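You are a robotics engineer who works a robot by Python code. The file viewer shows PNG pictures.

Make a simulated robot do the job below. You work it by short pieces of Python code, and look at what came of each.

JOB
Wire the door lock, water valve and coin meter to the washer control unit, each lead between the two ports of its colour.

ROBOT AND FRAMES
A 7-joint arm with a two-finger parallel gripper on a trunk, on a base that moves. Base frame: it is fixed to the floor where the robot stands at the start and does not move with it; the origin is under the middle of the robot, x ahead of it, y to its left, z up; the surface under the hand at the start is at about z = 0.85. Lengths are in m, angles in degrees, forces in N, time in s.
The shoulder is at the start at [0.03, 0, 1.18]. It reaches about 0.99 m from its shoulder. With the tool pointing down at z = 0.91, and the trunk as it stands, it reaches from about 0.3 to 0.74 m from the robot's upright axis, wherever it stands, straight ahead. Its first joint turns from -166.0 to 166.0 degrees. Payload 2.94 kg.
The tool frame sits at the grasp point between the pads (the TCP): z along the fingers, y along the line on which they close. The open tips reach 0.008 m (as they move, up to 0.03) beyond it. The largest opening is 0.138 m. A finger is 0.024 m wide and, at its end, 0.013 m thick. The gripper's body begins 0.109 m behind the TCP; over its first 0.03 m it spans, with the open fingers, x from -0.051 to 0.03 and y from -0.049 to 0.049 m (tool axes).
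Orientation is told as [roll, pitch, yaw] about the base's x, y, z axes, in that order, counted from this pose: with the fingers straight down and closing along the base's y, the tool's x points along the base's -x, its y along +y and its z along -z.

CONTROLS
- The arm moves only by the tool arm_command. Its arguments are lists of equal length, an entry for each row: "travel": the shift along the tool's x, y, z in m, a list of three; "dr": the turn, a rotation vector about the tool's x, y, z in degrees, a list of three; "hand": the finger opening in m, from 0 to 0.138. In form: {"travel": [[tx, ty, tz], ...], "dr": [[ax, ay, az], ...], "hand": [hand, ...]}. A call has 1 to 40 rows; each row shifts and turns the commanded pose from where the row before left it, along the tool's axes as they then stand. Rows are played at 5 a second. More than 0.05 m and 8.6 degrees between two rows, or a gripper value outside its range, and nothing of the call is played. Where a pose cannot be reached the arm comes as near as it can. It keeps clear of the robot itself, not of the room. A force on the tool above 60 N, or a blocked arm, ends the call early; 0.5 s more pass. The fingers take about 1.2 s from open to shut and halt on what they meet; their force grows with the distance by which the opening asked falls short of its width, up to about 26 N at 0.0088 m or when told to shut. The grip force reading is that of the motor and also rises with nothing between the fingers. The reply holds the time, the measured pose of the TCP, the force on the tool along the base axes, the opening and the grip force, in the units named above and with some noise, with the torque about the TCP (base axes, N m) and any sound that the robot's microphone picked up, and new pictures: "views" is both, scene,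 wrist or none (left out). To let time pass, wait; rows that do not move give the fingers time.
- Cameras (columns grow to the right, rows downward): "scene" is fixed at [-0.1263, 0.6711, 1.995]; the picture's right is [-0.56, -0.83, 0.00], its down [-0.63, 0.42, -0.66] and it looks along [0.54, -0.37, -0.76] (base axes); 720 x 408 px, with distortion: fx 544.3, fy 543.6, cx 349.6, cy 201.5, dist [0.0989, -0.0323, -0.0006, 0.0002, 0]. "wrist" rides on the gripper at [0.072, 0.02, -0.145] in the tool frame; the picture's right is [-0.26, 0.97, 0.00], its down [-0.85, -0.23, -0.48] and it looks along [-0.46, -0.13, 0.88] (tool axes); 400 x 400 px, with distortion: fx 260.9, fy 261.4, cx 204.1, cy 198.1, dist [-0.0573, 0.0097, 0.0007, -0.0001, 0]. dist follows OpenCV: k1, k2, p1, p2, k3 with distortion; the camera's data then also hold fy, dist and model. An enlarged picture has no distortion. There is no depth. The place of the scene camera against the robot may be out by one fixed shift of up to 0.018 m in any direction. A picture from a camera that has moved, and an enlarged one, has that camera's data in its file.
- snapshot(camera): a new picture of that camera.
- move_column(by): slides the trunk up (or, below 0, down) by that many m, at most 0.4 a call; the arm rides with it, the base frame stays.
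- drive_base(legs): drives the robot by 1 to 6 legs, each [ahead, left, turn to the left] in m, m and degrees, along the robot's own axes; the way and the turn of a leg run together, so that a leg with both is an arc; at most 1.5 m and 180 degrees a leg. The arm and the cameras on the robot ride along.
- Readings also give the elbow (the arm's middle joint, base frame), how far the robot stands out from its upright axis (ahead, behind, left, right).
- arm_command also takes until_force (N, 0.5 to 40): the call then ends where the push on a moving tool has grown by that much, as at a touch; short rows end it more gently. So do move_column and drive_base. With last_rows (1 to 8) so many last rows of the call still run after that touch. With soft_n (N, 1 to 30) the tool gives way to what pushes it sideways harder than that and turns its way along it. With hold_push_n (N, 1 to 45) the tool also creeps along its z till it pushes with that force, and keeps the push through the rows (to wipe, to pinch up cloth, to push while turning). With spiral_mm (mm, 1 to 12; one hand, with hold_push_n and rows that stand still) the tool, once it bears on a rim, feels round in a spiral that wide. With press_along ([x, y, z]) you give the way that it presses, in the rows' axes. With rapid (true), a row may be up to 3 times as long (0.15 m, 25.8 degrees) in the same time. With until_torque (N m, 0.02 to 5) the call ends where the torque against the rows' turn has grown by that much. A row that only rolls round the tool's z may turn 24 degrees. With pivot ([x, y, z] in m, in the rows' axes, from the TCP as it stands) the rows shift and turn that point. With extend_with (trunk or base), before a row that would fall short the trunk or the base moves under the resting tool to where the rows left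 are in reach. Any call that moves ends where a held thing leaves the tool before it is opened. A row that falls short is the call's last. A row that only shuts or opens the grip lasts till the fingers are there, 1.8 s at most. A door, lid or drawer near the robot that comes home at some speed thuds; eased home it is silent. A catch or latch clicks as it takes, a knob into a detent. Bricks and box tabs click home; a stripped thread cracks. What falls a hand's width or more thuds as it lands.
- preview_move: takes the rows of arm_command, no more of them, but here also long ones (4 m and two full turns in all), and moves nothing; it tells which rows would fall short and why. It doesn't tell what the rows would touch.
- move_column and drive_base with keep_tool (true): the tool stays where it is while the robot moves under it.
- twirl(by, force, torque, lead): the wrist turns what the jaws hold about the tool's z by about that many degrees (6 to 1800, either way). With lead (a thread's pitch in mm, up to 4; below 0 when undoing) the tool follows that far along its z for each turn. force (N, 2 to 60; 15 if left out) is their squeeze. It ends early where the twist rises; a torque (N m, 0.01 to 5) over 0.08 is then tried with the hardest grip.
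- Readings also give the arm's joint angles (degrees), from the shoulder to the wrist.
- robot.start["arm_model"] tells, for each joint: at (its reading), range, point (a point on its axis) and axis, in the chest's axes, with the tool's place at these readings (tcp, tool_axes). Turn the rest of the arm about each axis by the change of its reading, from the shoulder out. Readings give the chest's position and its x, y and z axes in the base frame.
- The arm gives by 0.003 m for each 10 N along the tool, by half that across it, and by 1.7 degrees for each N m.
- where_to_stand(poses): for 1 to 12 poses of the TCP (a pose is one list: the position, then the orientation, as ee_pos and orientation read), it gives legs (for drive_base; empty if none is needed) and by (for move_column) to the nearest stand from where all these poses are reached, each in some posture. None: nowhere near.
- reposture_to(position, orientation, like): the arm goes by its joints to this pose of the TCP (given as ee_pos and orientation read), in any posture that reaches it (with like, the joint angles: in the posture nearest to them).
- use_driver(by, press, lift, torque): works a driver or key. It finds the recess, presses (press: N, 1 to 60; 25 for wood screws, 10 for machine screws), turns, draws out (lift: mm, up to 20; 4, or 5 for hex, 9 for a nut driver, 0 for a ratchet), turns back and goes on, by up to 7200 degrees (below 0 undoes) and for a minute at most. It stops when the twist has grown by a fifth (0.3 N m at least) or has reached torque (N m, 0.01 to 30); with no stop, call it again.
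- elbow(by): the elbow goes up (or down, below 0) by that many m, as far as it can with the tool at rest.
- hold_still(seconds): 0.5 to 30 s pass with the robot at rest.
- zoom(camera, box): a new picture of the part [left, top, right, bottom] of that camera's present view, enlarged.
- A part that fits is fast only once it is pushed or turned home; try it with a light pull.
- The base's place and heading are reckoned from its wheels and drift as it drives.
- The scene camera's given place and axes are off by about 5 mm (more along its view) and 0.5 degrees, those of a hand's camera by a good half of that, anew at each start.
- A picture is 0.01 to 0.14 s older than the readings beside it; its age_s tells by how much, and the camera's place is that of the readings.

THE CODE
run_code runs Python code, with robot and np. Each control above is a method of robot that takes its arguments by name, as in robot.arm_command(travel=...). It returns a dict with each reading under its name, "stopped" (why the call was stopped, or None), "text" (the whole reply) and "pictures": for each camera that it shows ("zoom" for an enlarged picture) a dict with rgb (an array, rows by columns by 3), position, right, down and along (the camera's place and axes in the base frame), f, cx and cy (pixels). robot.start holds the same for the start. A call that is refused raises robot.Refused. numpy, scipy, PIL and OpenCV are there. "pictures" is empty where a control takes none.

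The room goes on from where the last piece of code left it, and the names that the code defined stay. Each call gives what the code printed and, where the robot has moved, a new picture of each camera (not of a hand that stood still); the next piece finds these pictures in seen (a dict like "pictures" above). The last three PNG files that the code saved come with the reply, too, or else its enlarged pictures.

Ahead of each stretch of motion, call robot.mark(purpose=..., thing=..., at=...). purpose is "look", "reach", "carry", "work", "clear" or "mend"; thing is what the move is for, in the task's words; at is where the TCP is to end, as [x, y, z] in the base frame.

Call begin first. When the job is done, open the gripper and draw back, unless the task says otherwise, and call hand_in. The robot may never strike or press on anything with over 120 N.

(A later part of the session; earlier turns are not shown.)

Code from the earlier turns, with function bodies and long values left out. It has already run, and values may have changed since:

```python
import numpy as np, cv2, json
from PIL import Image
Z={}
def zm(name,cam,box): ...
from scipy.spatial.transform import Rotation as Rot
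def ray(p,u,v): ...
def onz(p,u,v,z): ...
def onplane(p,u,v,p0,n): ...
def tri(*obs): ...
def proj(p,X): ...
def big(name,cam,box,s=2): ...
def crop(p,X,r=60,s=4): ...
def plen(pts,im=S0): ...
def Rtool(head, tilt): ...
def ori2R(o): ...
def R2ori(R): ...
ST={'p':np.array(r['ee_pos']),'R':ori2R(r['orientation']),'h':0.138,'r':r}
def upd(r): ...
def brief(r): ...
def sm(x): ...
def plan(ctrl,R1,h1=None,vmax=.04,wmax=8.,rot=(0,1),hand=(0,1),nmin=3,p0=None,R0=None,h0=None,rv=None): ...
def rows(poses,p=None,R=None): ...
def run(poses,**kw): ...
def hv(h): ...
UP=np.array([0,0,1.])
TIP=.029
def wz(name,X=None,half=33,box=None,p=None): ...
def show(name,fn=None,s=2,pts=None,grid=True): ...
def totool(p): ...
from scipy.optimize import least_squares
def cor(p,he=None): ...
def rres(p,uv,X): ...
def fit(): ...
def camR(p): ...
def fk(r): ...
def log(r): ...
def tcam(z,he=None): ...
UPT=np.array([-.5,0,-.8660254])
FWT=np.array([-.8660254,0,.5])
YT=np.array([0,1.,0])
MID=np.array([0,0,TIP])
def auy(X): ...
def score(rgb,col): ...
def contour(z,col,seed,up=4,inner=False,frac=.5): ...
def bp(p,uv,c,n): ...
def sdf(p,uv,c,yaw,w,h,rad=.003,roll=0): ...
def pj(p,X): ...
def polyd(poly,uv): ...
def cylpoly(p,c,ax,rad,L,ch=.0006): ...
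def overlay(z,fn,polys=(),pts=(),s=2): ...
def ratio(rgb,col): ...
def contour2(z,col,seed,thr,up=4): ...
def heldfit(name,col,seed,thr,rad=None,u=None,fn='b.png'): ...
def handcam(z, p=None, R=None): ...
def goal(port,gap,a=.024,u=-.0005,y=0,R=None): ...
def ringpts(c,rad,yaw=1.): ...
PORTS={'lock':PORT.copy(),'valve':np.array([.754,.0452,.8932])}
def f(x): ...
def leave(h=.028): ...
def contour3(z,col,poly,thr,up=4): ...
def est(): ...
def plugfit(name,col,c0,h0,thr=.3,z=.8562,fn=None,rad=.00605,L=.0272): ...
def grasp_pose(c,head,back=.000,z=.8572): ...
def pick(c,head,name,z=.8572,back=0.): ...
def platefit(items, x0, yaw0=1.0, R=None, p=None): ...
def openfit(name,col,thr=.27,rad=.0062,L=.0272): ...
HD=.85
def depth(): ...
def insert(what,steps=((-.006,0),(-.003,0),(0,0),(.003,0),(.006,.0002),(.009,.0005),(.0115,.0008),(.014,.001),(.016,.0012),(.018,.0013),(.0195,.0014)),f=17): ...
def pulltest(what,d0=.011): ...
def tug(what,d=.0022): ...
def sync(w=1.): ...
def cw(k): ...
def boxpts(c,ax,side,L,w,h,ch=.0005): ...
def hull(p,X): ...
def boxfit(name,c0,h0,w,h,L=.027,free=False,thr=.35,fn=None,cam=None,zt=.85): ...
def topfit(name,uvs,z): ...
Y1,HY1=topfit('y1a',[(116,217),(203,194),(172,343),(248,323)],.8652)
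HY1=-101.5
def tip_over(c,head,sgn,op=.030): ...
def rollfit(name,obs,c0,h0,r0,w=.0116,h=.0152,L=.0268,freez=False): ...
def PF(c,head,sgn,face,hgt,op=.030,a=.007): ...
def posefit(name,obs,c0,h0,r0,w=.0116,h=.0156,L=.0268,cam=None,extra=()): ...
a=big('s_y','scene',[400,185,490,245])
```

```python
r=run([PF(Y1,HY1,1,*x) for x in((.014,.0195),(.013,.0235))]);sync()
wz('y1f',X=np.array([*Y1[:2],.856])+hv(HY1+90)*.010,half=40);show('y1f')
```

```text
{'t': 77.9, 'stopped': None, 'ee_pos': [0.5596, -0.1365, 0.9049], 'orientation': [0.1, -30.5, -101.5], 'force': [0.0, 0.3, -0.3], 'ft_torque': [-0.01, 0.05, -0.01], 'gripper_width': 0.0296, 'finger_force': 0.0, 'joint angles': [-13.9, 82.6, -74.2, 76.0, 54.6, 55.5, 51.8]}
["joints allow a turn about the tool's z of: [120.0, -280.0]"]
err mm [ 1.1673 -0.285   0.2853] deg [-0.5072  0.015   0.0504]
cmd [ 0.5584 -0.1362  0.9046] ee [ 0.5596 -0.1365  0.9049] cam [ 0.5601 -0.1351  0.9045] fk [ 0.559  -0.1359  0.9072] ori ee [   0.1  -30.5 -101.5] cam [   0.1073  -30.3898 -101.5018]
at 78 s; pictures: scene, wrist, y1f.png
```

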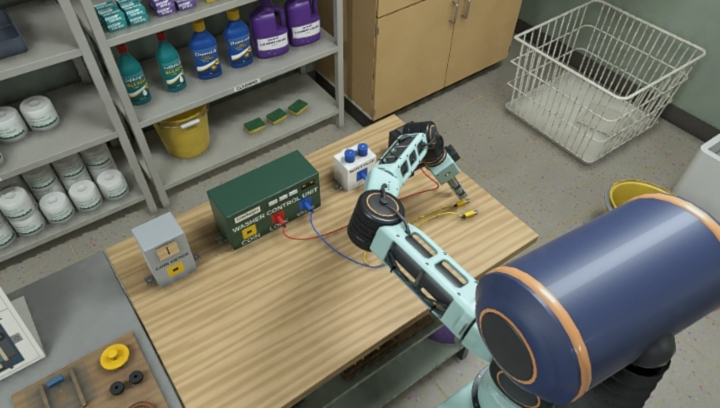

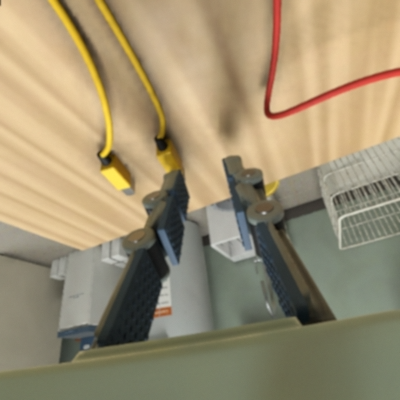

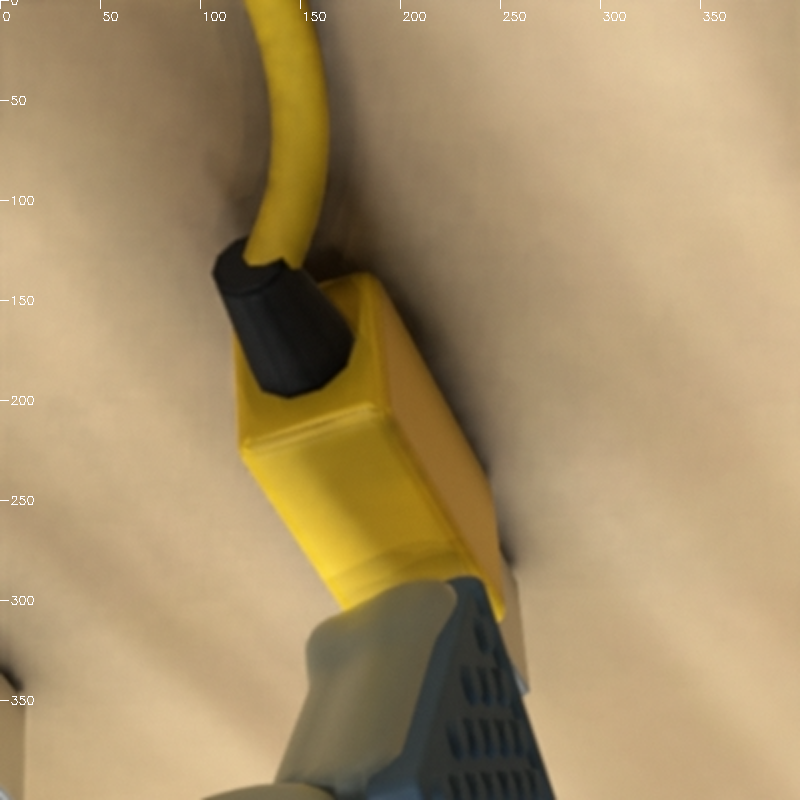

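```python
p=handcam(Z['y1f']);a_,b_,c_=[onz(p,*uv,.8652) for uv in((120,226),(193,203),(171,306))]
print(a_,b_,c_,np.degrees(np.arctan2(*(c_-a_)[1::-1])))
HY=-102.;Y=(a_+b_)/2+hv(HY)*.0134;print(Y,(Y-Y1)@hv(HY+90),(Y-Y1)@hv(HY))
PHI=25.;OP=.0185
def Rroll(head,phi): return Rot.from_rotvec(hv(head)*np.radians(phi)).as_matrix()@Rtool(head,30)
def vpose(c,head,phi,n,h,op=OP,a=-.0095,sgn=1):
    # pose that puts the leading finger's lowest corner at (a,n,h) from the plug's foot point
    R=Rroll(head,phi*sgn);v=np.array([c[0],c[1],.85])+hv(head)*a+hv(head+90)*n*sgn+UP*h
    return v-R@np.array([.012,sgn*op/2,TIP]),R,op
g,R,_=vpose(Y,HY,PHI,.0018,.0205)
robot.mark(purpose='mend',thing='yellow lead, first plug: roll it into the fingers',at=[float(x) for x in g])
ps=plan([(ST['p']+g)/2+UP*.014,g+UP*.014,g],R,OP,vmax=.012,wmax=6,rot=(0,.75),hand=(0,.5))
for q,Q,h in ps:
    print([round(float((q+Q@np.array([.012,y,TIP]))[2]-.85)*1e3,1) for y in(-h/2-.013,-h/2,h/2)],[round(float(((q+Q@np.array([.012,y,TIP]))-Y)@hv(HY+90))*1e3,1) for y in(-h/2-.013,-h/2,h/2)])
print(robot.preview_move(**rows(ps))['text'])
```

```text
[ 0.532  -0.1258  0.8652] [ 0.5431 -0.1274  0.8652] [ 0.5283 -0.1455  0.8652] -100.55489827898403
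[ 0.5347 -0.1397  0.8652] 0.0054877745384945414 0.0005694853412968126
[25.2, 25.4, 26.0] [-6.7, 6.3, 35.1]
[25.7, 26.8, 28.9] [-11.1, 1.8, 27.7]
[24.9, 27.1, 31.0] [-14.7, -1.9, 20.7]
[23.4, 26.7, 31.8] [-17.0, -4.4, 15.0]
[21.0, 25.4, 31.7] [-19.4, -7.2, 10.2]
[16.2, 21.7, 29.4] [-22.9, -11.1, 5.7]
[9.9, 15.4, 23.2] [-26.5, -14.7, 2.1]
[7.2, 12.7, 20.5] [-26.7, -15.0, 1.8]
every row is in reach
at 78 s; pictures: scene, wrist
```

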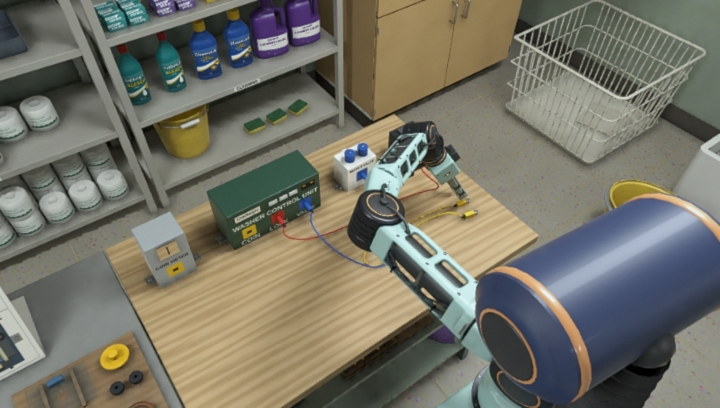

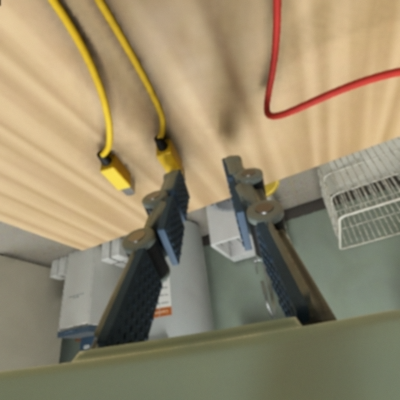

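```python
HY=-101.3
g,R,_=vpose(Y,HY,PHI,.0018,.0205)
ps=plan([(ST['p']+g)/2+UP*.014,g+UP*.014,g],R,OP,vmax=.012,wmax=6,rot=(0,.75),hand=(0,.5))
r=run(ps);sync()
YB=[165,132,235,202]
def vtx(sgn=1):
    w=ST['r']['gripper_width'];return ST['p']+ST['R']@np.array([.012,sgn*w/2,TIP])
wz('y1g',box=YB);show(handcam(Z['y1g']),'y1g.png',pts=[vtx(1),vtx(-1)])
a=big('yp4','scene',[446,190,483,223]);Image.fromarray(a['rgb']).save('a.png')
```

```text
{'t': 79.8, 'stopped': None, 'ee_pos': [0.5167, -0.1211, 0.8954], 'orientation': [28.2, -26.8, -115.1], 'force': [0.4, -0.8, 0.3], 'ft_torque': [-0.01, -0.04, 0.03], 'gripper_width': 0.0187, 'finger_force': 0.1, 'joint angles': [-18.5, 65.1, -57.0, 109.6, 100.4, 17.1, 6.5]}
["joints allow a turn about the tool's z of: [240.0, -200.0]"]
err mm [-1.3649  1.3696  0.6097] deg [ 0.1703  0.0189 -0.1331]
cmd [ 0.5181 -0.1225  0.8948] ee [ 0.5167 -0.1211  0.8954] cam [ 0.5168 -0.1212  0.8949] fk [ 0.5176 -0.1209  0.8949] ori ee [  28.2  -26.8 -115.1] cam [  28.0422  -26.8127 -115.1159]
at 80 s; pictures: scene, wrist, y1g.png, a.png
```

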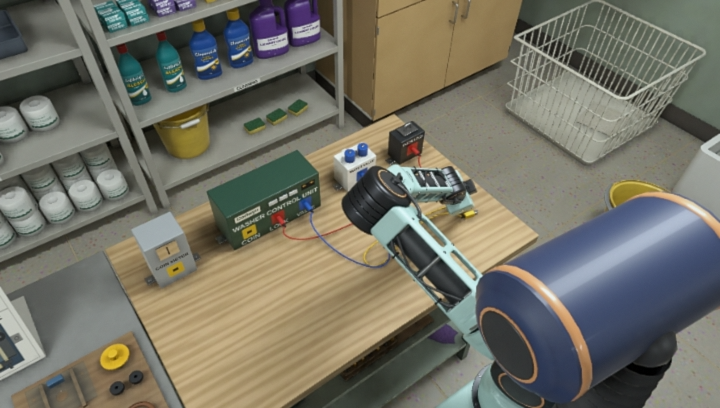

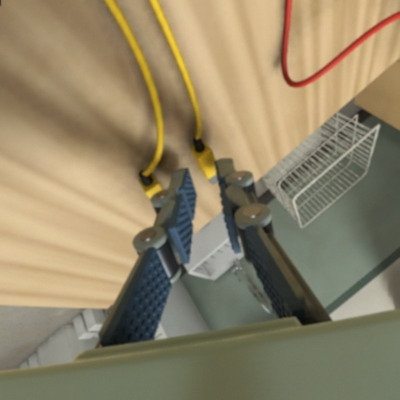

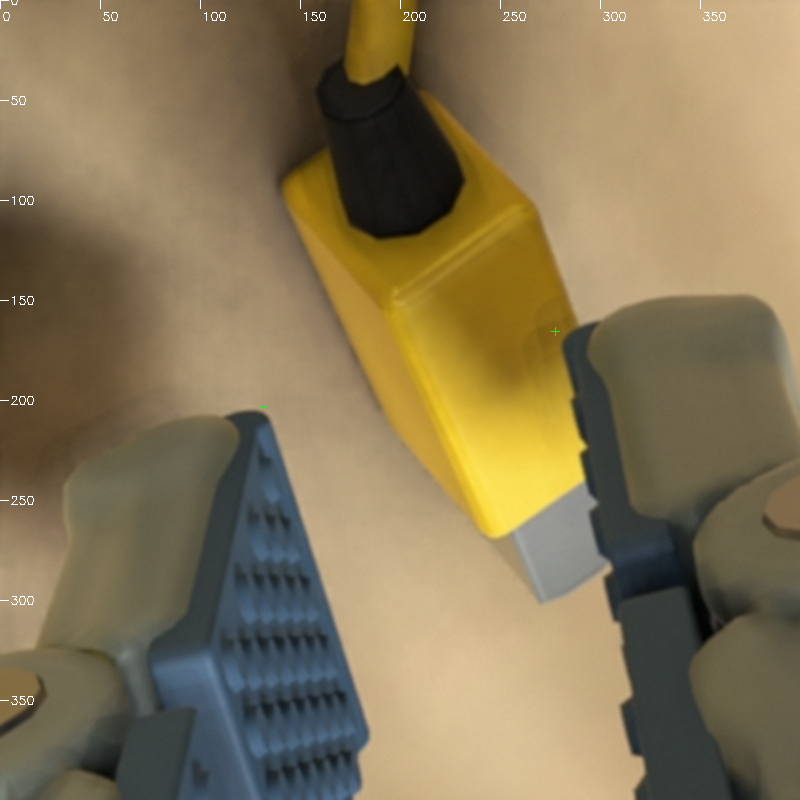

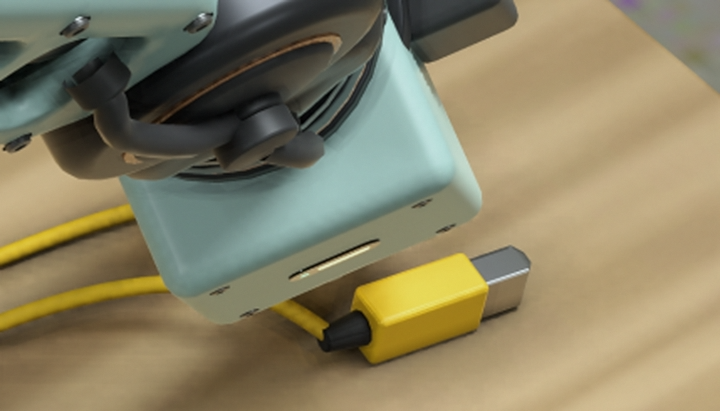

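```python
p=handcam(Z['y1g']);n=hv(HY+90)
for zt in(.8652,.866):
    a_,b_,c_=[onz(p,*uv,zt) for uv in((194,149),(270,101),(246,272))]
    Yn=(a_+b_)/2+hv(HY)*.0134;v=onz(p,281,169,vtx(1)[2])
    print(zt,Yn,'wid',np.linalg.norm(a_-b_),'head',np.degrees(np.arctan2(*(c_-a_)[1::-1])),'h',zt-onplane(p,139,91,a_,hv(HY))[2],'vertex n,a,h',(vtx(1)-Yn)@n,(vtx(1)-Yn)@hv(HY),vtx(1)[2]-.85,'seen',(v-Yn)@n,(v-Yn)@hv(HY))
a_,b_=[onz(p,*uv,.8655) for uv in((194,149),(270,101))];Y=(a_+b_)/2+hv(HY)*.0134
robot.mark(purpose='work',thing='roll the yellow plug into the fingers',at=[float(x) for x in vpose(Y,HY,PHI,.0145,.013)[0]])
ps=[vpose(Y,HY,PHI,.0012,h) for h in(.0195,.018,.0168,.0157,.0146,.0135,.0125)]
r=run(ps,until_force=2);sync()
print('vertex n,a,h',(vtx(1)-Y)@n,(vtx(1)-Y)@hv(HY),vtx(1)[2]-.85)
wz('y1h',box=YB);show('y1h')
```

```text
0.8652 [ 0.5337 -0.1377  0.8652] wid 0.01122637053455962 head -100.44590283355983 h 0.013029719468891754 vertex n,a,h 0.0019194925253422925 -0.008979567577509048 0.020778347606167036 seen 0.00225726913967935 -0.007943653993119226
0.866 [ 0.5337 -0.1368  0.866 ] wid 0.011150062085596456 head -100.44590283355996 h 0.012941153206088019 vertex n,a,h 0.002174523414776388 -0.008053729668680083 0.020778347606167036 seen 0.0025123000291134446 -0.007017816084290261
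{'t': 81.8, 'stopped': "stopped in row 7: the force on the tool changed by as much as was asked; the commanded pose now lies on the row's line, as far along as the tool got", 'ee_pos': [0.5161, -0.1216, 0.8881], 'orientation': [28.1, -26.8, -115.1], 'force': [0.1, 0.0, 0.9], 'ft_torque': [0.0, 0.02, 0.0], 'gripper_width': 0.0187, 'finger_force': 0.1, 'joint angles': [-18.4, 66.1, -56.8, 109.6, 102.9, 17.4, 4.9]}
["joints allow a turn about the tool's z of: [240.0, -200.0]", "stopped in row 7: the force on the tool changed by as much as was asked; the commanded pose now lies on the row's line, as far along as the tool got"]
err mm [-0.3289 -1.5708  1.3097] deg [ 0.208   0.0997 -0.1783]
cmd [ 0.5161 -0.1216  0.8881] ee [ 0.5161 -0.1216  0.8881] cam [ 0.5161 -0.1211  0.8876] fk [ 0.5161 -0.1209  0.8879] ori ee [  28.1  -26.8 -115.1] cam [  28.0861  -26.9213 -115.0864]
vertex n,a,h 0.0011131685103110485 -0.008290583463629564 0.013529895914195067
at 82 s; pictures: scene, wrist, y1h.png
```

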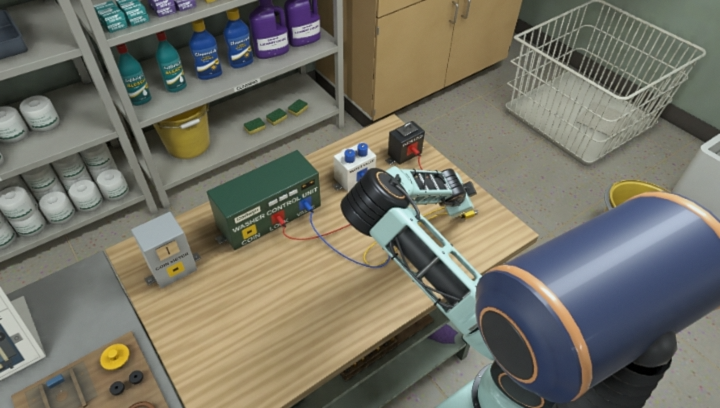

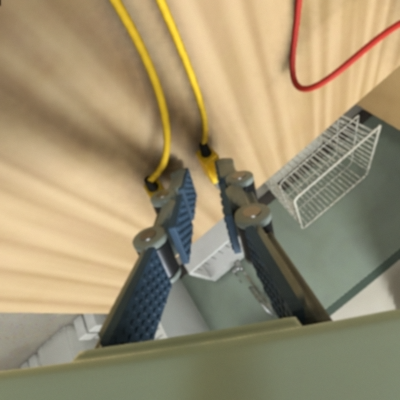

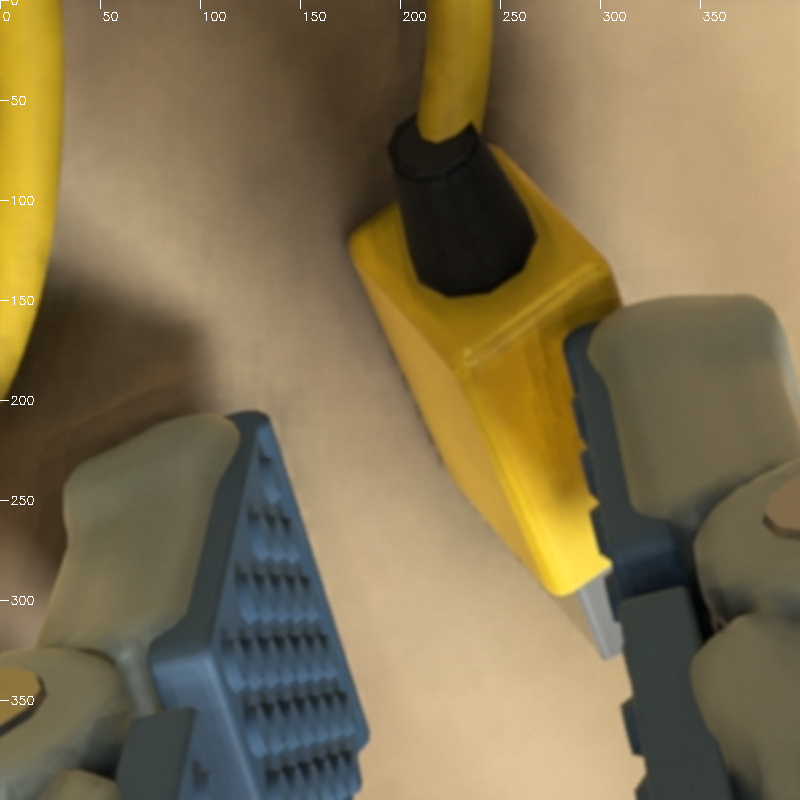

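```python
V0=vtx(1).copy();OPm=ST['r']['gripper_width'];R0=ST['R'].copy()
def arc(th,pre=.001,phi=PHI,t=.004,H=.0145,sgn=1):
    th=np.radians(th);d=hv(HY+90)*sgn*(t*(1-np.cos(th))+H*np.sin(th))+UP*(t*np.sin(th)-H*(1-np.cos(th))-pre)
    R=Rot.from_rotvec(hv(HY)*np.radians(phi-PHI)*sgn).as_matrix()@R0
    return V0+d-R@np.array([.012,sgn*OPm/2,TIP]),R,OP
r=run([arc(0,.0008),arc(8),arc(16),arc(24),arc(30),arc(30),arc(30)])
def loads():
    F=np.array(ST['r']['force']);T=np.array(ST['r']['ft_torque']);n=hv(HY+90)
    print('F n,a,up',F@n,F@hv(HY),F[2],'T about axis',T@hv(HY),'if on L',np.cross(ST['R']@np.array([.012,OPm/2,TIP]),F)@hv(HY),'if on T',np.cross(ST['R']@np.array([.012,-OPm/2-.01,TIP]),F)@hv(HY))
loads()
wz('y1i',box=YB);show('y1i')
```

```text
{'t': 83.3, 'stopped': None, 'ee_pos': [0.5242, -0.1236, 0.8891], 'orientation': [28.2, -26.8, -114.8], 'force': [0.9, 0.4, 1.6], 'ft_torque': [-0.03, -0.05, 0.01], 'gripper_width': 0.0187, 'finger_force': 0.6, 'joint angles': [-17.8, 66.3, -56.3, 108.2, 101.8, 17.0, 5.8]}
['mean force: [0.44, 0.4, 2.82]', "joints allow a turn about the tool's z of: [240.0, -200.0]"]
err mm [ 0.4664 -0.8901  2.1957] deg [ 0.0148 -0.1121  0.3415]
F n,a,up 0.8041747349949447 -0.568597393236911 1.6 T about axis 0.05490911725460618 if on L 0.054025099767124 if on T 0.02204980016574025
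at 83 s; pictures: scene, wrist, y1i.png
```

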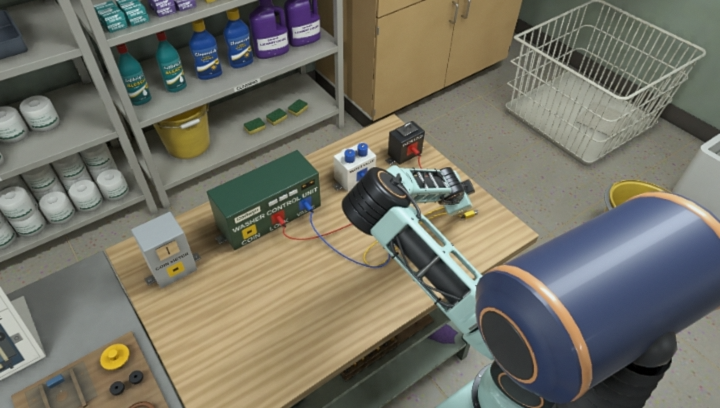

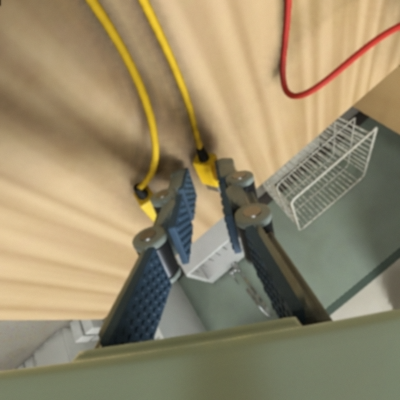

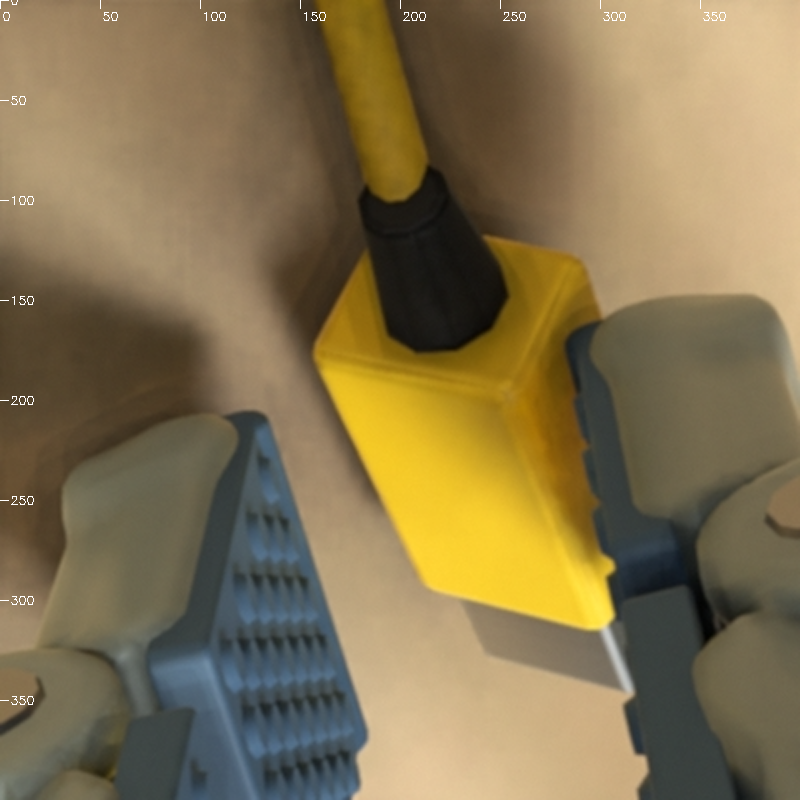

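```python
def relfit(name,obs,r0,w=.0113,h=.0146,L=.0268,show_=True):
    # plug pose in the hand (a,y,u axes); roll 0 = on edge, 90 = flat
    t=tcam(Z[name])
    def geo(x):
        ax=FWT+YT*x[4]+UPT*x[5];ax=ax/np.linalg.norm(ax);nn=YT-ax*(ax@YT);nn/=np.linalg.norm(nn);v=np.cross(ax,nn);th=np.radians(x[3])
        return MID+x[0]*FWT+x[1]*YT+x[2]*UPT,ax,nn*np.cos(th)-v*np.sin(th),nn*np.sin(th)+v*np.cos(th)
    def pts(x,ks):
        c,ax,s,u=geo(x);return np.array([c+a*ax*(L/2-.0002)+b*s*(w/2-.0002)+d*u*(h/2-.0002) for (a,b,d) in ks])
    f=lambda x:(pj(t,pts(x,[k for k,uv in obs]))-np.array([uv for k,uv in obs])).ravel()
    s=least_squares(f,[0,0,-.003,r0,0,0],x_scale=[.001,.001,.001,1,.02,.02]);x=s.x
    print(name,'a,y,u',x[:3]*1e3,'rel roll',x[3],'yaw,pitch',np.degrees(x[4:]),'res',s.fun.round(1))
    for k in((-1,-1,-1),(-1,-1,1),(-1,1,1),(-1,1,-1)):print('  ',k,auy(pts(x,[k])[0]).round(1))
    return x
print(np.cross(FWT,YT),UPT)
x=relfit('y1i',[((-1,-1,-1),(156,176)),((-1,-1,1),(256,197)),((-1,1,1),(291,128)),((1,-1,-1),(212,295)),((1,-1,1),(307,317))],60)
```

```text
[-0.5    0.    -0.866] [-0.5    0.    -0.866]
y1i a,y,u [ 1.1305  3.7389 -8.4243] rel roll 57.70731243195959 yaw,pitch [2.1208 1.4896] res [-0.8  0.6  0.3 -0.1  0.7 -0.5  1.4  0.1 -1.6 -0.2]
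   (-1, -1, -1) [-11.7  -5.7  -7.9]
   (-1, -1, 1) [-12.4   6.3  -0.4]
   (-1, 1, 1) [-12.4  12.2  -9.6]
   (-1, 1, -1) [-11.7   0.2 -17.2]
at 83 s; pictures: none, as the robot has not moved
```

```python
def arcstep(th0,ths,t=.005,H=.0146,sgn=1,op=None):
    f=lambda th:hv(HY+90)*sgn*(-t*np.cos(np.radians(th))+H*np.sin(np.radians(th)))+UP*(t*np.sin(np.radians(th))+H*np.cos(np.radians(th)))
    p0=ST['p'].copy();return [(p0+f(th)-f(th0),ST['R'],ST['h']) for th in ths]
r=run(arcstep(33,[39,45,51,51,51]));loads()
wz('y1j',box=YB);show('y1j')
```

```text
{'t': 84.4, 'stopped': None, 'ee_pos': [0.5279, -0.1234, 0.8859], 'orientation': [28.2, -26.8, -114.7], 'force': [-0.3, 0.1, 1.9], 'ft_torque': [0.0, -0.03, 0.01], 'gripper_width': 0.0187, 'finger_force': 0.0, 'joint angles': [-17.3, 66.5, -55.8, 107.3, 100.4, 16.6, 7.2]}
['mean force: [0.38, 0.2, 2.85]', "joints allow a turn about the tool's z of: [240.0, -200.0]"]
err mm [-0.1889  0.1802  0.8897] deg [ 0.0149 -0.1121  0.4415]
F n,a,up -0.31377901198823566 -0.03927762258190603 1.9 T about axis 0.02941843975639839 if on L 0.03330287506367347 if on T -0.019964706601224513
at 84 s; pictures: scene, wrist, y1j.png
```

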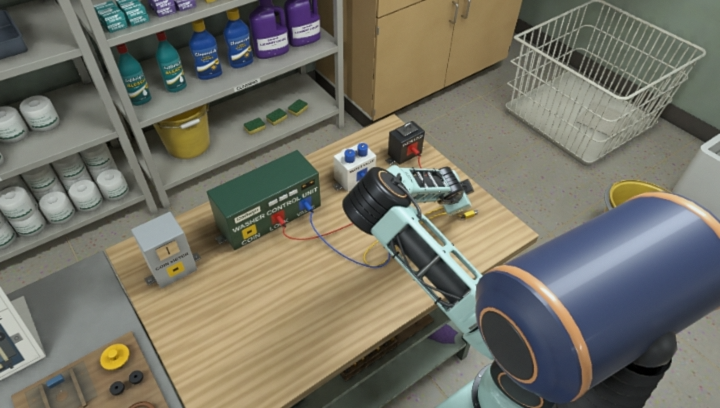

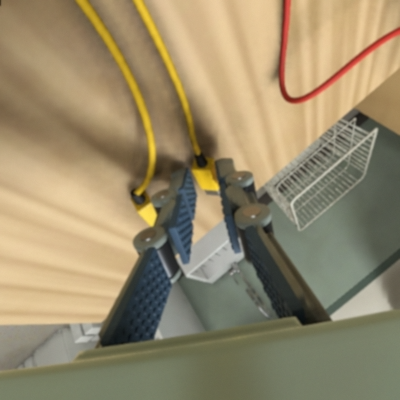

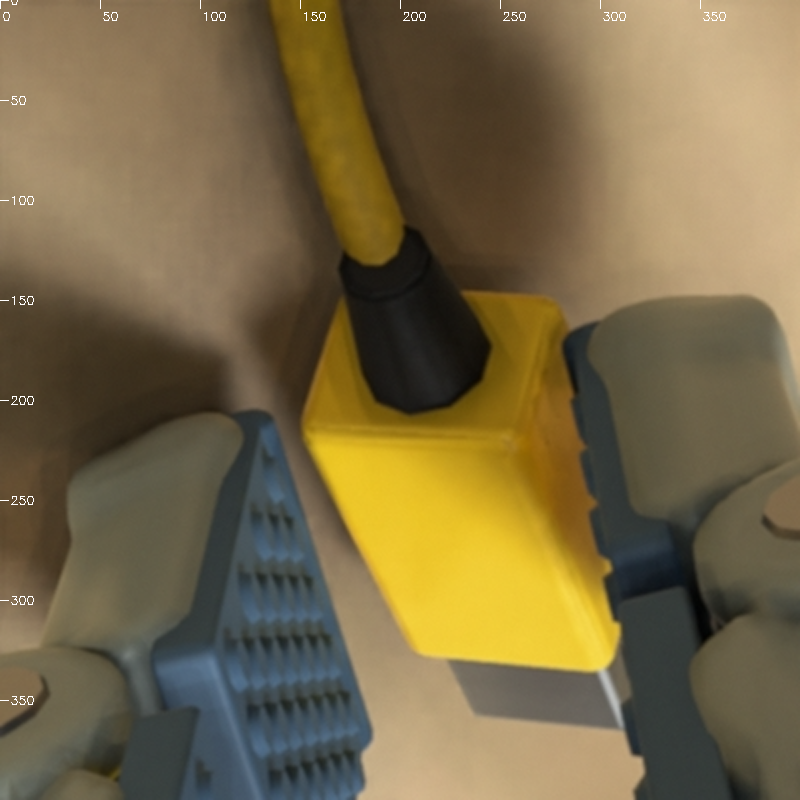

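```python
x=relfit('y1j',[((-1,-1,-1),(150,215)),((-1,-1,1),(257,220)),((-1,1,1),(279,148)),((1,-1,-1),(208,328)),((1,-1,1),(305,337))],70)
sync();print('vertex n,a,h',(vtx(1)-Y)@n,(vtx(1)-Y)@hv(HY),vtx(1)[2]-.85)
```

```text
y1j a,y,u [ 3.0313  1.7585 -5.905 ] rel roll 67.42332556922278 yaw,pitch [1.9588 1.1834] res [-0.4 -0.7  0.4  0.1 -0.2  0.7 -0.2  0.4  0.4 -0.5]
   (-1, -1, -1) [-9.9 -7.3 -3.9]
   (-1, -1, 1) [-10.5   5.8   1.6]
   (-1, 1, 1) [-10.4  10.   -8.5]
   (-1, 1, -1) [ -9.8  -3.2 -13.9]
cmd [ 0.5281 -0.1236  0.885 ] ee [ 0.5279 -0.1234  0.8859] cam [ 0.5292 -0.1224  0.8843] fk [ 0.5278 -0.1234  0.8849] ori ee [  28.2  -26.8 -114.7] cam [  28.2333  -26.8211 -114.6441]
vertex n,a,h 0.01353949448902527 -0.009035150939332376 0.010744258068573154
at 84 s; pictures: none, as the robot has not moved
```

```python
r=run([(ST['p'],ST['R'],.0115)]);loads()
wz('y1k',box=YB);show('y1k')
```

```text
{'t': 85.3, 'stopped': None, 'ee_pos': [0.5278, -0.1234, 0.886], 'orientation': [28.5, -26.8, -114.9], 'force': [0.2, -0.4, 2.5], 'ft_torque': [-0.02, -0.05, -0.01], 'gripper_width': 0.0167, 'finger_force': 12.1, 'joint angles': [-17.5, 66.6, -55.9, 107.4, 101.4, 16.7, 6.4]}
['mean force: [0.71, -0.17, 2.64]', "joints allow a turn about the tool's z of: [240.0, -200.0]"]
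err mm [-0.5105 -0.3417  0.9819] deg [-0.0965 -0.234  -0.1002]
F n,a,up 0.2745013894063297 0.3530566345701417 2.5 T about axis 0.052949655812181 if on L 0.06073239112511216 if on T -0.0009914883014156013
at 85 s; pictures: scene, wrist, y1k.png
```

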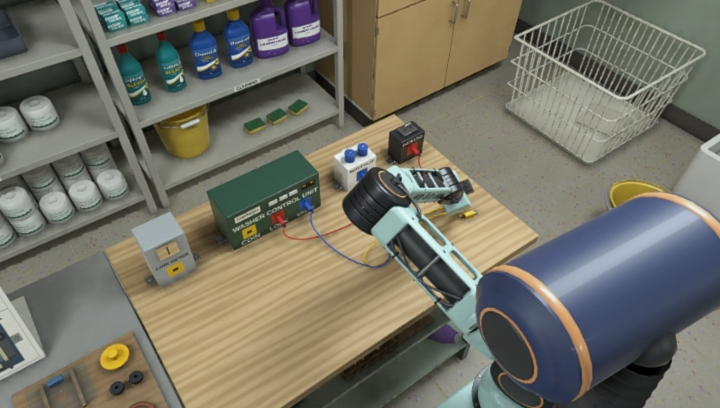

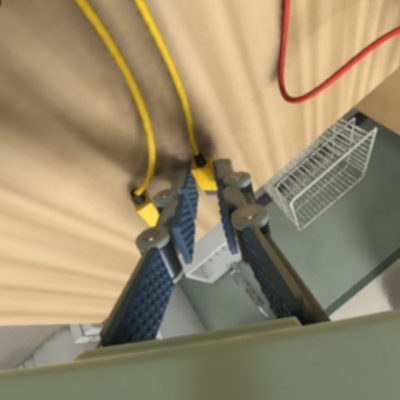

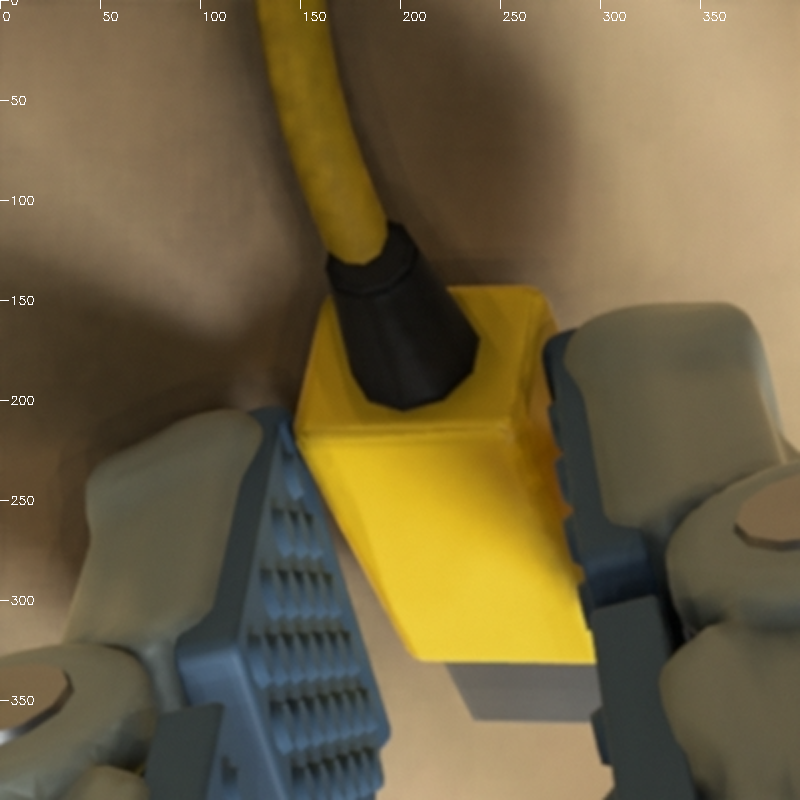

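```python
def unroll(piv_auy,sgn=1,dz=.0003,N=5):
    pv=MID+piv_auy[0]*FWT+piv_auy[1]*YT+piv_auy[2]*UPT
    P=ST['p']+ST['R']@pv;R1=Rtool(HY,30);rv=Rot.from_matrix(R1@ST['R'].T).as_rotvec();out=[]
    for f in np.array([.1,.32,.58,.84,1.]):
        Q=Rot.from_rotvec(rv*f).as_matrix()@ST['R'];out.append((P+UP*dz*f-Q@pv,Q,ST['h']))
    return out
r=run(unroll([0,-.0035,-.0135]));loads()
wz('y1l',box=YB);show('y1l');sync();print('vertex n,a,h',(vtx(1)-Y)@n,(vtx(1)-Y)@hv(HY),vtx(1)[2]-.85)
```

```text
{'t': 86.6, 'stopped': None, 'ee_pos': [0.5445, -0.1267, 0.8866], 'orientation': [-0.1, -30.2, -101.6], 'force': [0.0, -0.3, 0.6], 'ft_torque': [0.02, 0.01, 0.03], 'gripper_width': 0.0161, 'finger_force': 9.5, 'joint angles': [-15.3, 81.3, -70.3, 80.1, 52.7, 51.2, 52.2]}
["joints allow a turn about the tool's z of: [130.0, -290.0]"]
err mm [-0.2166 -0.5314 -0.8099] deg [-0.1788  0.1245 -0.3502]
F n,a,up 0.058783843272755286 0.2941843975639839 0.6 T about axis -0.013725069470316483 if on L 0.0074390438062189165 if on T -0.009780956193781087
cmd [ 0.5447 -0.1262  0.8874] ee [ 0.5445 -0.1267  0.8866] cam [ 0.5452 -0.1255  0.8873] fk [ 0.5452 -0.1262  0.8884] ori ee [  -0.1  -30.2 -101.6] cam [  -0.2669  -30.2754 -101.4897]
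vertex n,a,h 0.016796446042275186 -0.00895688568038308 0.006305600218590612
at 87 s; pictures: scene, wrist, y1l.png
```

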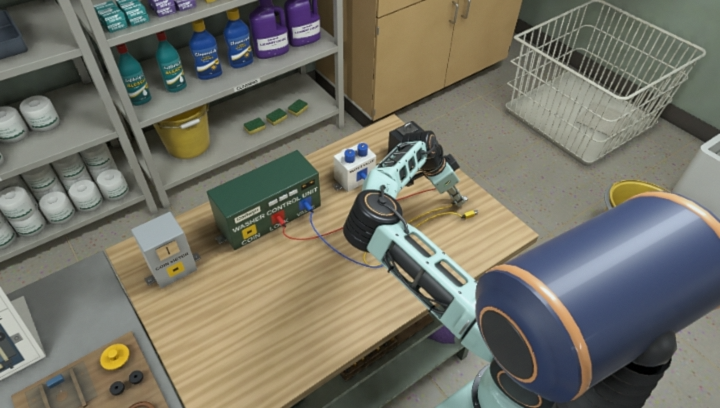

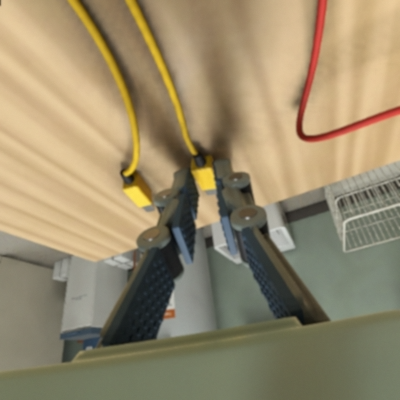

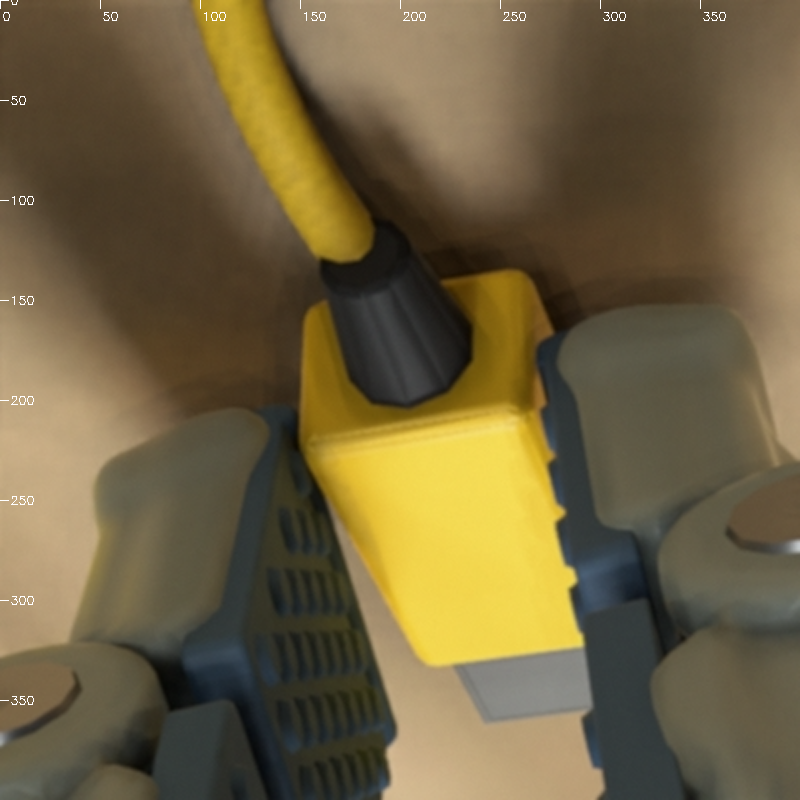

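```python
x=relfit('y1l',[((-1,-1,-1),(149,224)),((-1,-1,1),(263,206)),((-1,1,1),(264,132)),((-1,1,-1),(152,154)),((1,-1,-1),(211,334))],82,w=.0116,h=.015)
p0=ST['p'].copy();R=Rtool(HY,30)
ps=[(p0+hv(HY)*a+hv(HY+90)*n_-UP*d,R,ST['h']) for a,n_,d in((0,.0004,.0015),(.0004,.001,.0035),(.001,.0012,.0055),(.0016,.0012,.0075),(.002,.0012,.009),(.002,.0012,.009),(.002,.0012,.009))]
r=run(ps,until_force=30);loads()
wz('y1m',box=YB);show('y1m');pe,Re=est();print('corner height',(pe+Re@np.array([.012,0,TIP]))[2]-.85)
```

```text
y1l a,y,u [ 2.6993  1.209  -6.6539] rel roll 81.53175576027408 yaw,pitch [3.2658 0.1114] res [-0.2  0.6  0.4 -0.5 -0.6  0.9  0.2 -1.1  0.2  0.1]
   (-1, -1, -1) [-10.   -7.6  -2.2]
   (-1, -1, 1) [-10.9   6.8  -0.1]
   (-1, 1, 1) [-10.9   8.5 -11.1]
   (-1, 1, -1) [-10.1  -5.9 -13.3]
{'t': 88.1, 'stopped': None, 'ee_pos': [0.5473, -0.1288, 0.8842], 'orientation': [0.3, -30.2, -101.0], 'force': [0.7, 2.5, 9.0], 'ft_torque': [0.03, 0.01, 0.0], 'gripper_width': 0.0152, 'finger_force': 9.2, 'joint angles': [-15.0, 81.5, -69.7, 80.0, 53.1, 50.1, 51.7]}
['mean force: [0.2, 3.41, 10.02]', "joints allow a turn about the tool's z of: [130.0, -290.0]"]
err mm [ 1.5335 -0.4946  5.7748] deg [-0.2464 -0.216   0.4505]
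F n,a,up 0.19656490037633495 -2.588698947336295 9.0 T about axis -0.01568453091274166 if on L 0.09026606512158766 if on T -0.1680339348784123
cmd [ 0.5458 -0.1283  0.8784] ee [ 0.5473 -0.1288  0.8842] cam [ 0.5471 -0.1263  0.8827] fk [ 0.5476 -0.1279  0.8832] ori ee [   0.3  -30.2 -101. ] cam [   0.2524  -30.2549 -100.9698]
corner height 0.0022774022133577043
at 88 s; pictures: scene, wrist, y1m.png
```

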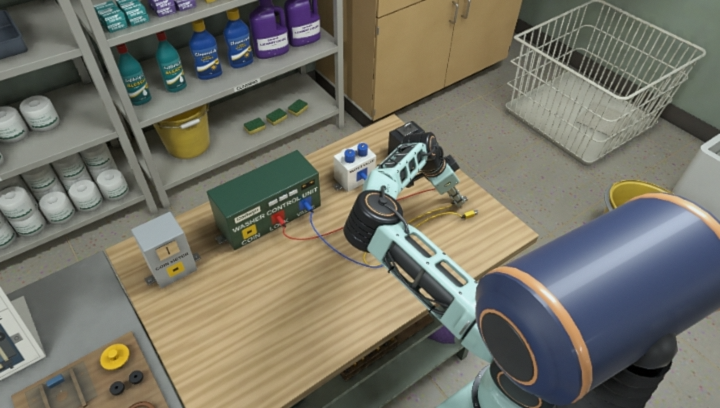

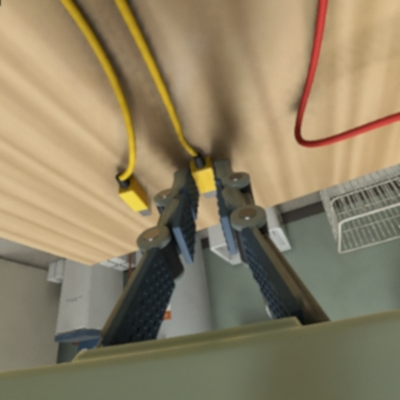

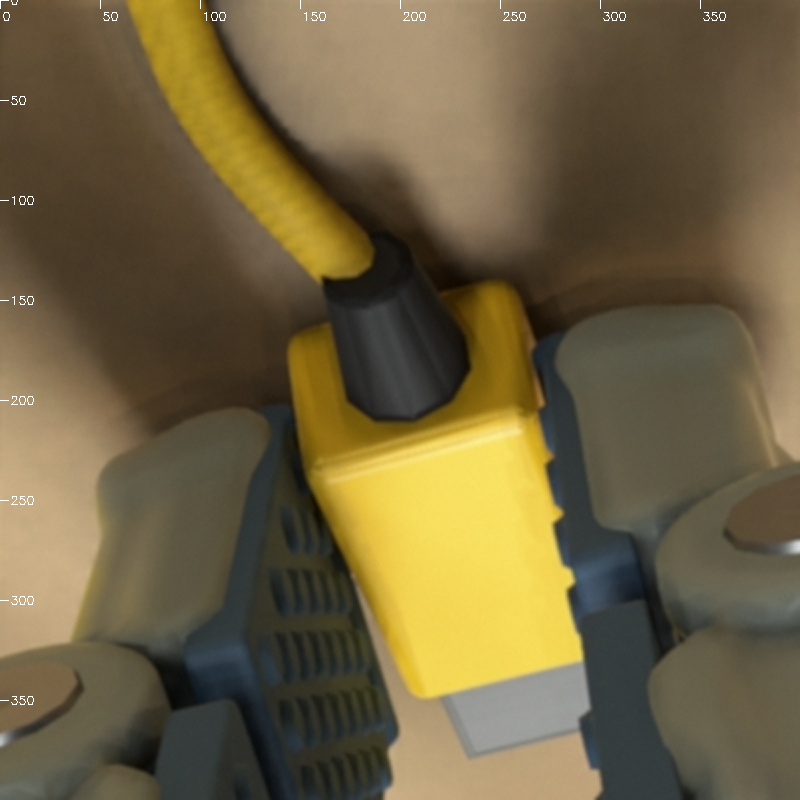

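```python
for w,h in((.0113,.0148),(.0116,.015),(.0118,.0153)):
    x=relfit('y1m',[((-1,-1,-1),(155,239)),((-1,-1,1),(267,207)),((-1,1,1),(257,138)),((-1,1,-1),(143,169)),((1,-1,-1),(207,351))],90,w=w,h=h)
t=tcam(Z['y1m'])
for u in(.002,.003,.004,.005):print(u,[auy(onplane(t,*uv,MID+u*UPT,UPT)).round(1) for uv in((155,239),(267,207),(207,351))])
```

```text
y1m a,y,u [ 0.6302  0.5078 -3.5358] rel roll 90.53426877416975 yaw,pitch [0.4715 0.0541] res [-1.6 -1.   2.2  0.3 -1.5  0.7  0.5  0.2  0.4 -0.3]
   (-1, -1, -1) [-12.5  -6.7   2. ]
   (-1, -1, 1) [-12.6   7.6   1.8]
   (-1, 1, 1) [-12.6   7.5  -9.1]
   (-1, 1, -1) [-12.5  -6.9  -8.9]
y1m a,y,u [ 2.8146  0.2251 -5.2338] rel roll 90.52451143812065 yaw,pitch [0.5895 0.6183] res [-1.6 -0.8  2.1  0.3 -1.6  0.6  0.7  0.1  0.4 -0.2]
   (-1, -1, -1) [-10.4  -7.2   0.3]
   (-1, -1, 1) [-10.5   7.4   0.2]
   (-1, 1, 1) [-10.4   7.3 -11. ]
   (-1, 1, -1) [-10.2  -7.3 -10.9]
y1m a,y,u [ 5.0436 -0.0375 -6.9596] rel roll 90.46063781823642 yaw,pitch [0.8309 1.1727] res [-1.9 -0.8  2.2  0.  -1.2  0.6  0.7  0.5  0.3 -0.4]
   (-1, -1, -1) [-8.2 -7.6 -1.5]
   (-1, -1, 1) [-8.4  7.3 -1.6]
   (-1, 1, 1) [ -8.1   7.2 -13. ]
   (-1, 1, -1) [ -7.9  -7.7 -12.9]
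0.002 [array([-12.3,  -6.6,   2. ]), array([-13. ,   7.4,   2. ]), array([13.9, -6.6,  2. ])]
0.003 [array([-13.6,  -6.4,   3. ]), array([-14.3,   7.5,   3. ]), array([12.4, -6.4,  3. ])]
0.004 [array([-14.8,  -6.1,   4. ]), array([-15.5,   7.7,   4. ]), array([10.9, -6.1,  4. ])]
0.005 [array([-16.1,  -5.9,   5. ]), array([-16.8,   7.8,   5. ]), array([ 9.4, -5.9,  5. ])]
at 88 s; pictures: none, as the robot has not moved
```

```python
p0=ST['p'].copy()
r=run([(p0-UP*d,R,ST['h']) for d in(.0015,.003,.003,.003)],until_force=20)
pe,Re=est();print('corner height',(pe+Re@np.array([.012,0,TIP]))[2]-.85)
pn=ST['p'].copy();pn[2]=pe[2]-.0005;pn[:2]=(pn[:2]+pe[:2])/2
r=run([((ST['p']+pn)/2,R,.006),(pn,R,0.),(pn,R,0.)])
wz('y1n',box=YB);show('y1n');sync();print('corner height',vtx(1)[2]-.85)
```

```text
{'t': 89.1, 'stopped': None, 'ee_pos': [0.5457, -0.1268, 0.8786], 'orientation': [0.3, -30.3, -101.1], 'force': [1.1, 1.9, 8.8], 'ft_torque': [-0.02, 0.02, -0.02], 'gripper_width': 0.0152, 'finger_force': 9.1, 'joint angles': [-15.1, 81.8, -69.5, 80.0, 53.1, 49.8, 51.9]}
['mean force: [0.42, 1.54, 8.55]', "joints allow a turn about the tool's z of: [130.0, -290.0]"]
err mm [-0.0665  1.5054  3.1748] deg [-0.3447 -0.1962  0.3507]
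cmd [ 0.5458 -0.1283  0.8754] ee [ 0.5457 -0.1268  0.8786] cam [ 0.5473 -0.1271  0.8806] fk [ 0.5476 -0.1271  0.8799] ori ee [   0.3  -30.3 -101.1] cam [   0.2748  -30.3728 -101.0905]
corner height -0.0014002502038342746
{'t': 89.8, 'stopped': None, 'ee_pos': [0.5459, -0.1272, 0.8788], 'orientation': [0.1, -29.9, -101.0], 'force': [-1.4, -0.1, 2.8], 'ft_torque': [-0.04, 0.02, -0.01], 'gripper_width': 0.0152, 'finger_force': 25.5, 'joint angles': [-14.7, 81.5, -69.3, 79.7, 53.0, 50.2, 51.6]}
["joints allow a turn about the tool's z of: [130.0, -290.0]"]
err mm [-0.4168  0.449  -0.3895] deg [ 0.0814 -0.1043  0.3499]
cmd [ 0.5463 -0.1276  0.8792] ee [ 0.5459 -0.1272  0.8788] cam [ 0.5465 -0.1273  0.8795] fk [ 0.5477 -0.1272  0.8804] ori ee [   0.1  -29.9 -101. ] cam [   0.0666  -29.9487 -100.8614]
corner height -0.0015401571692993388
at 90 s; pictures: scene, wrist, y1n.png
```

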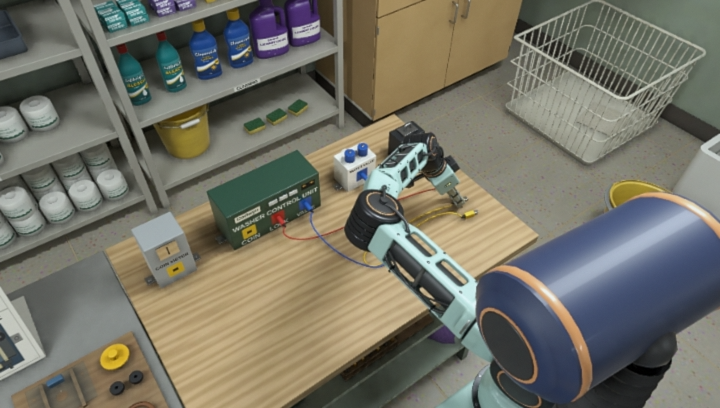

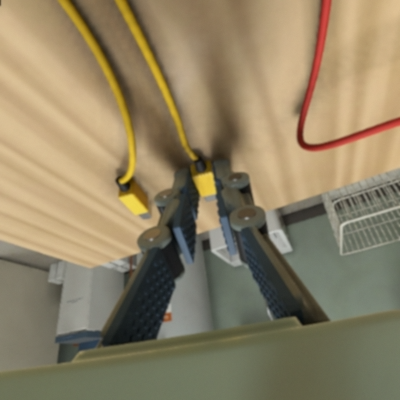

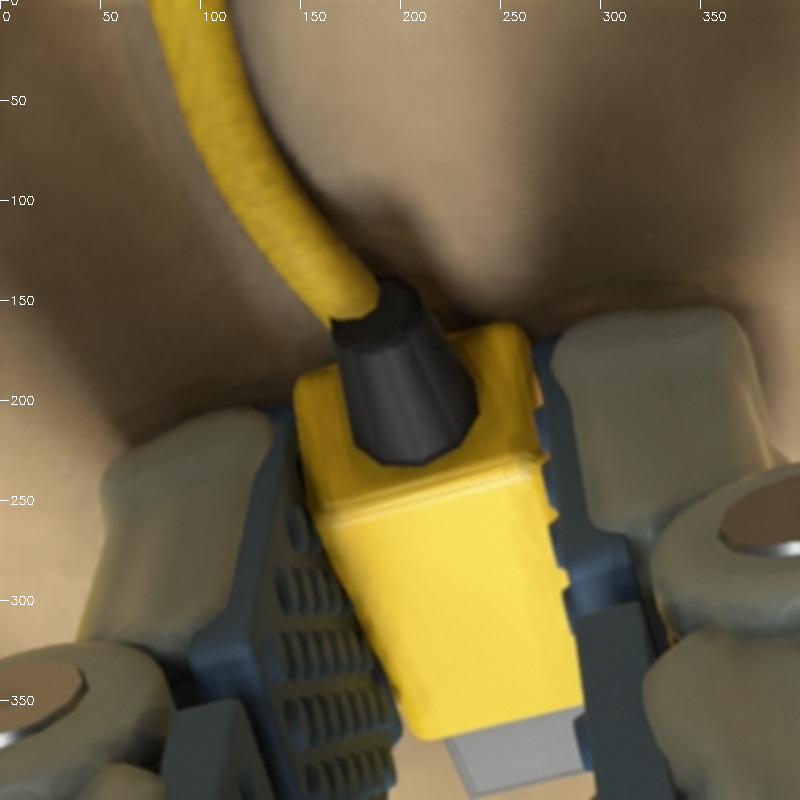

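```python
A=dict(a=.025,u=.0002,y=.0003)
PORT=PORTS['cuC'].copy();R=Rtool(HD,30);g=goal(PORT,.012,**A);p0=ST['p']
robot.mark(purpose='carry',thing='yellow lead, first plug to the control unit COIN port',at=[float(x) for x in goal(PORT,0,**A)])
ps=plan([p0+[0,-.03,.22],[.54,-.26,1.30],[.60,.32,1.17],[.62,.41,.95],g],R,0.,vmax=.04,wmax=8,rot=(.2,.85))
print(len(ps),np.array([q for q,_,_ in ps])[::2],robot.preview_move(**rows(ps))['text'])
```

```text
25 [[ 0.5467 -0.1292  0.8935]
 [ 0.5466 -0.1401  0.9628]
 [ 0.5474 -0.1449  1.0396]
 [ 0.5516 -0.121   1.1117]
 [ 0.5602 -0.0581  1.1499]
 [ 0.5704  0.0173  1.1551]
 [ 0.5811  0.0925  1.1425]
 [ 0.5925  0.1651  1.1189]
 [ 0.6049  0.2341  1.0869]
 [ 0.6193  0.2985  1.047 ]
 [ 0.6378  0.3558  0.9989]
 [ 0.6674  0.398   0.9422]
 [ 0.6954  0.4039  0.9174]] every row is in reach
at 90 s; pictures: scene, wrist
```

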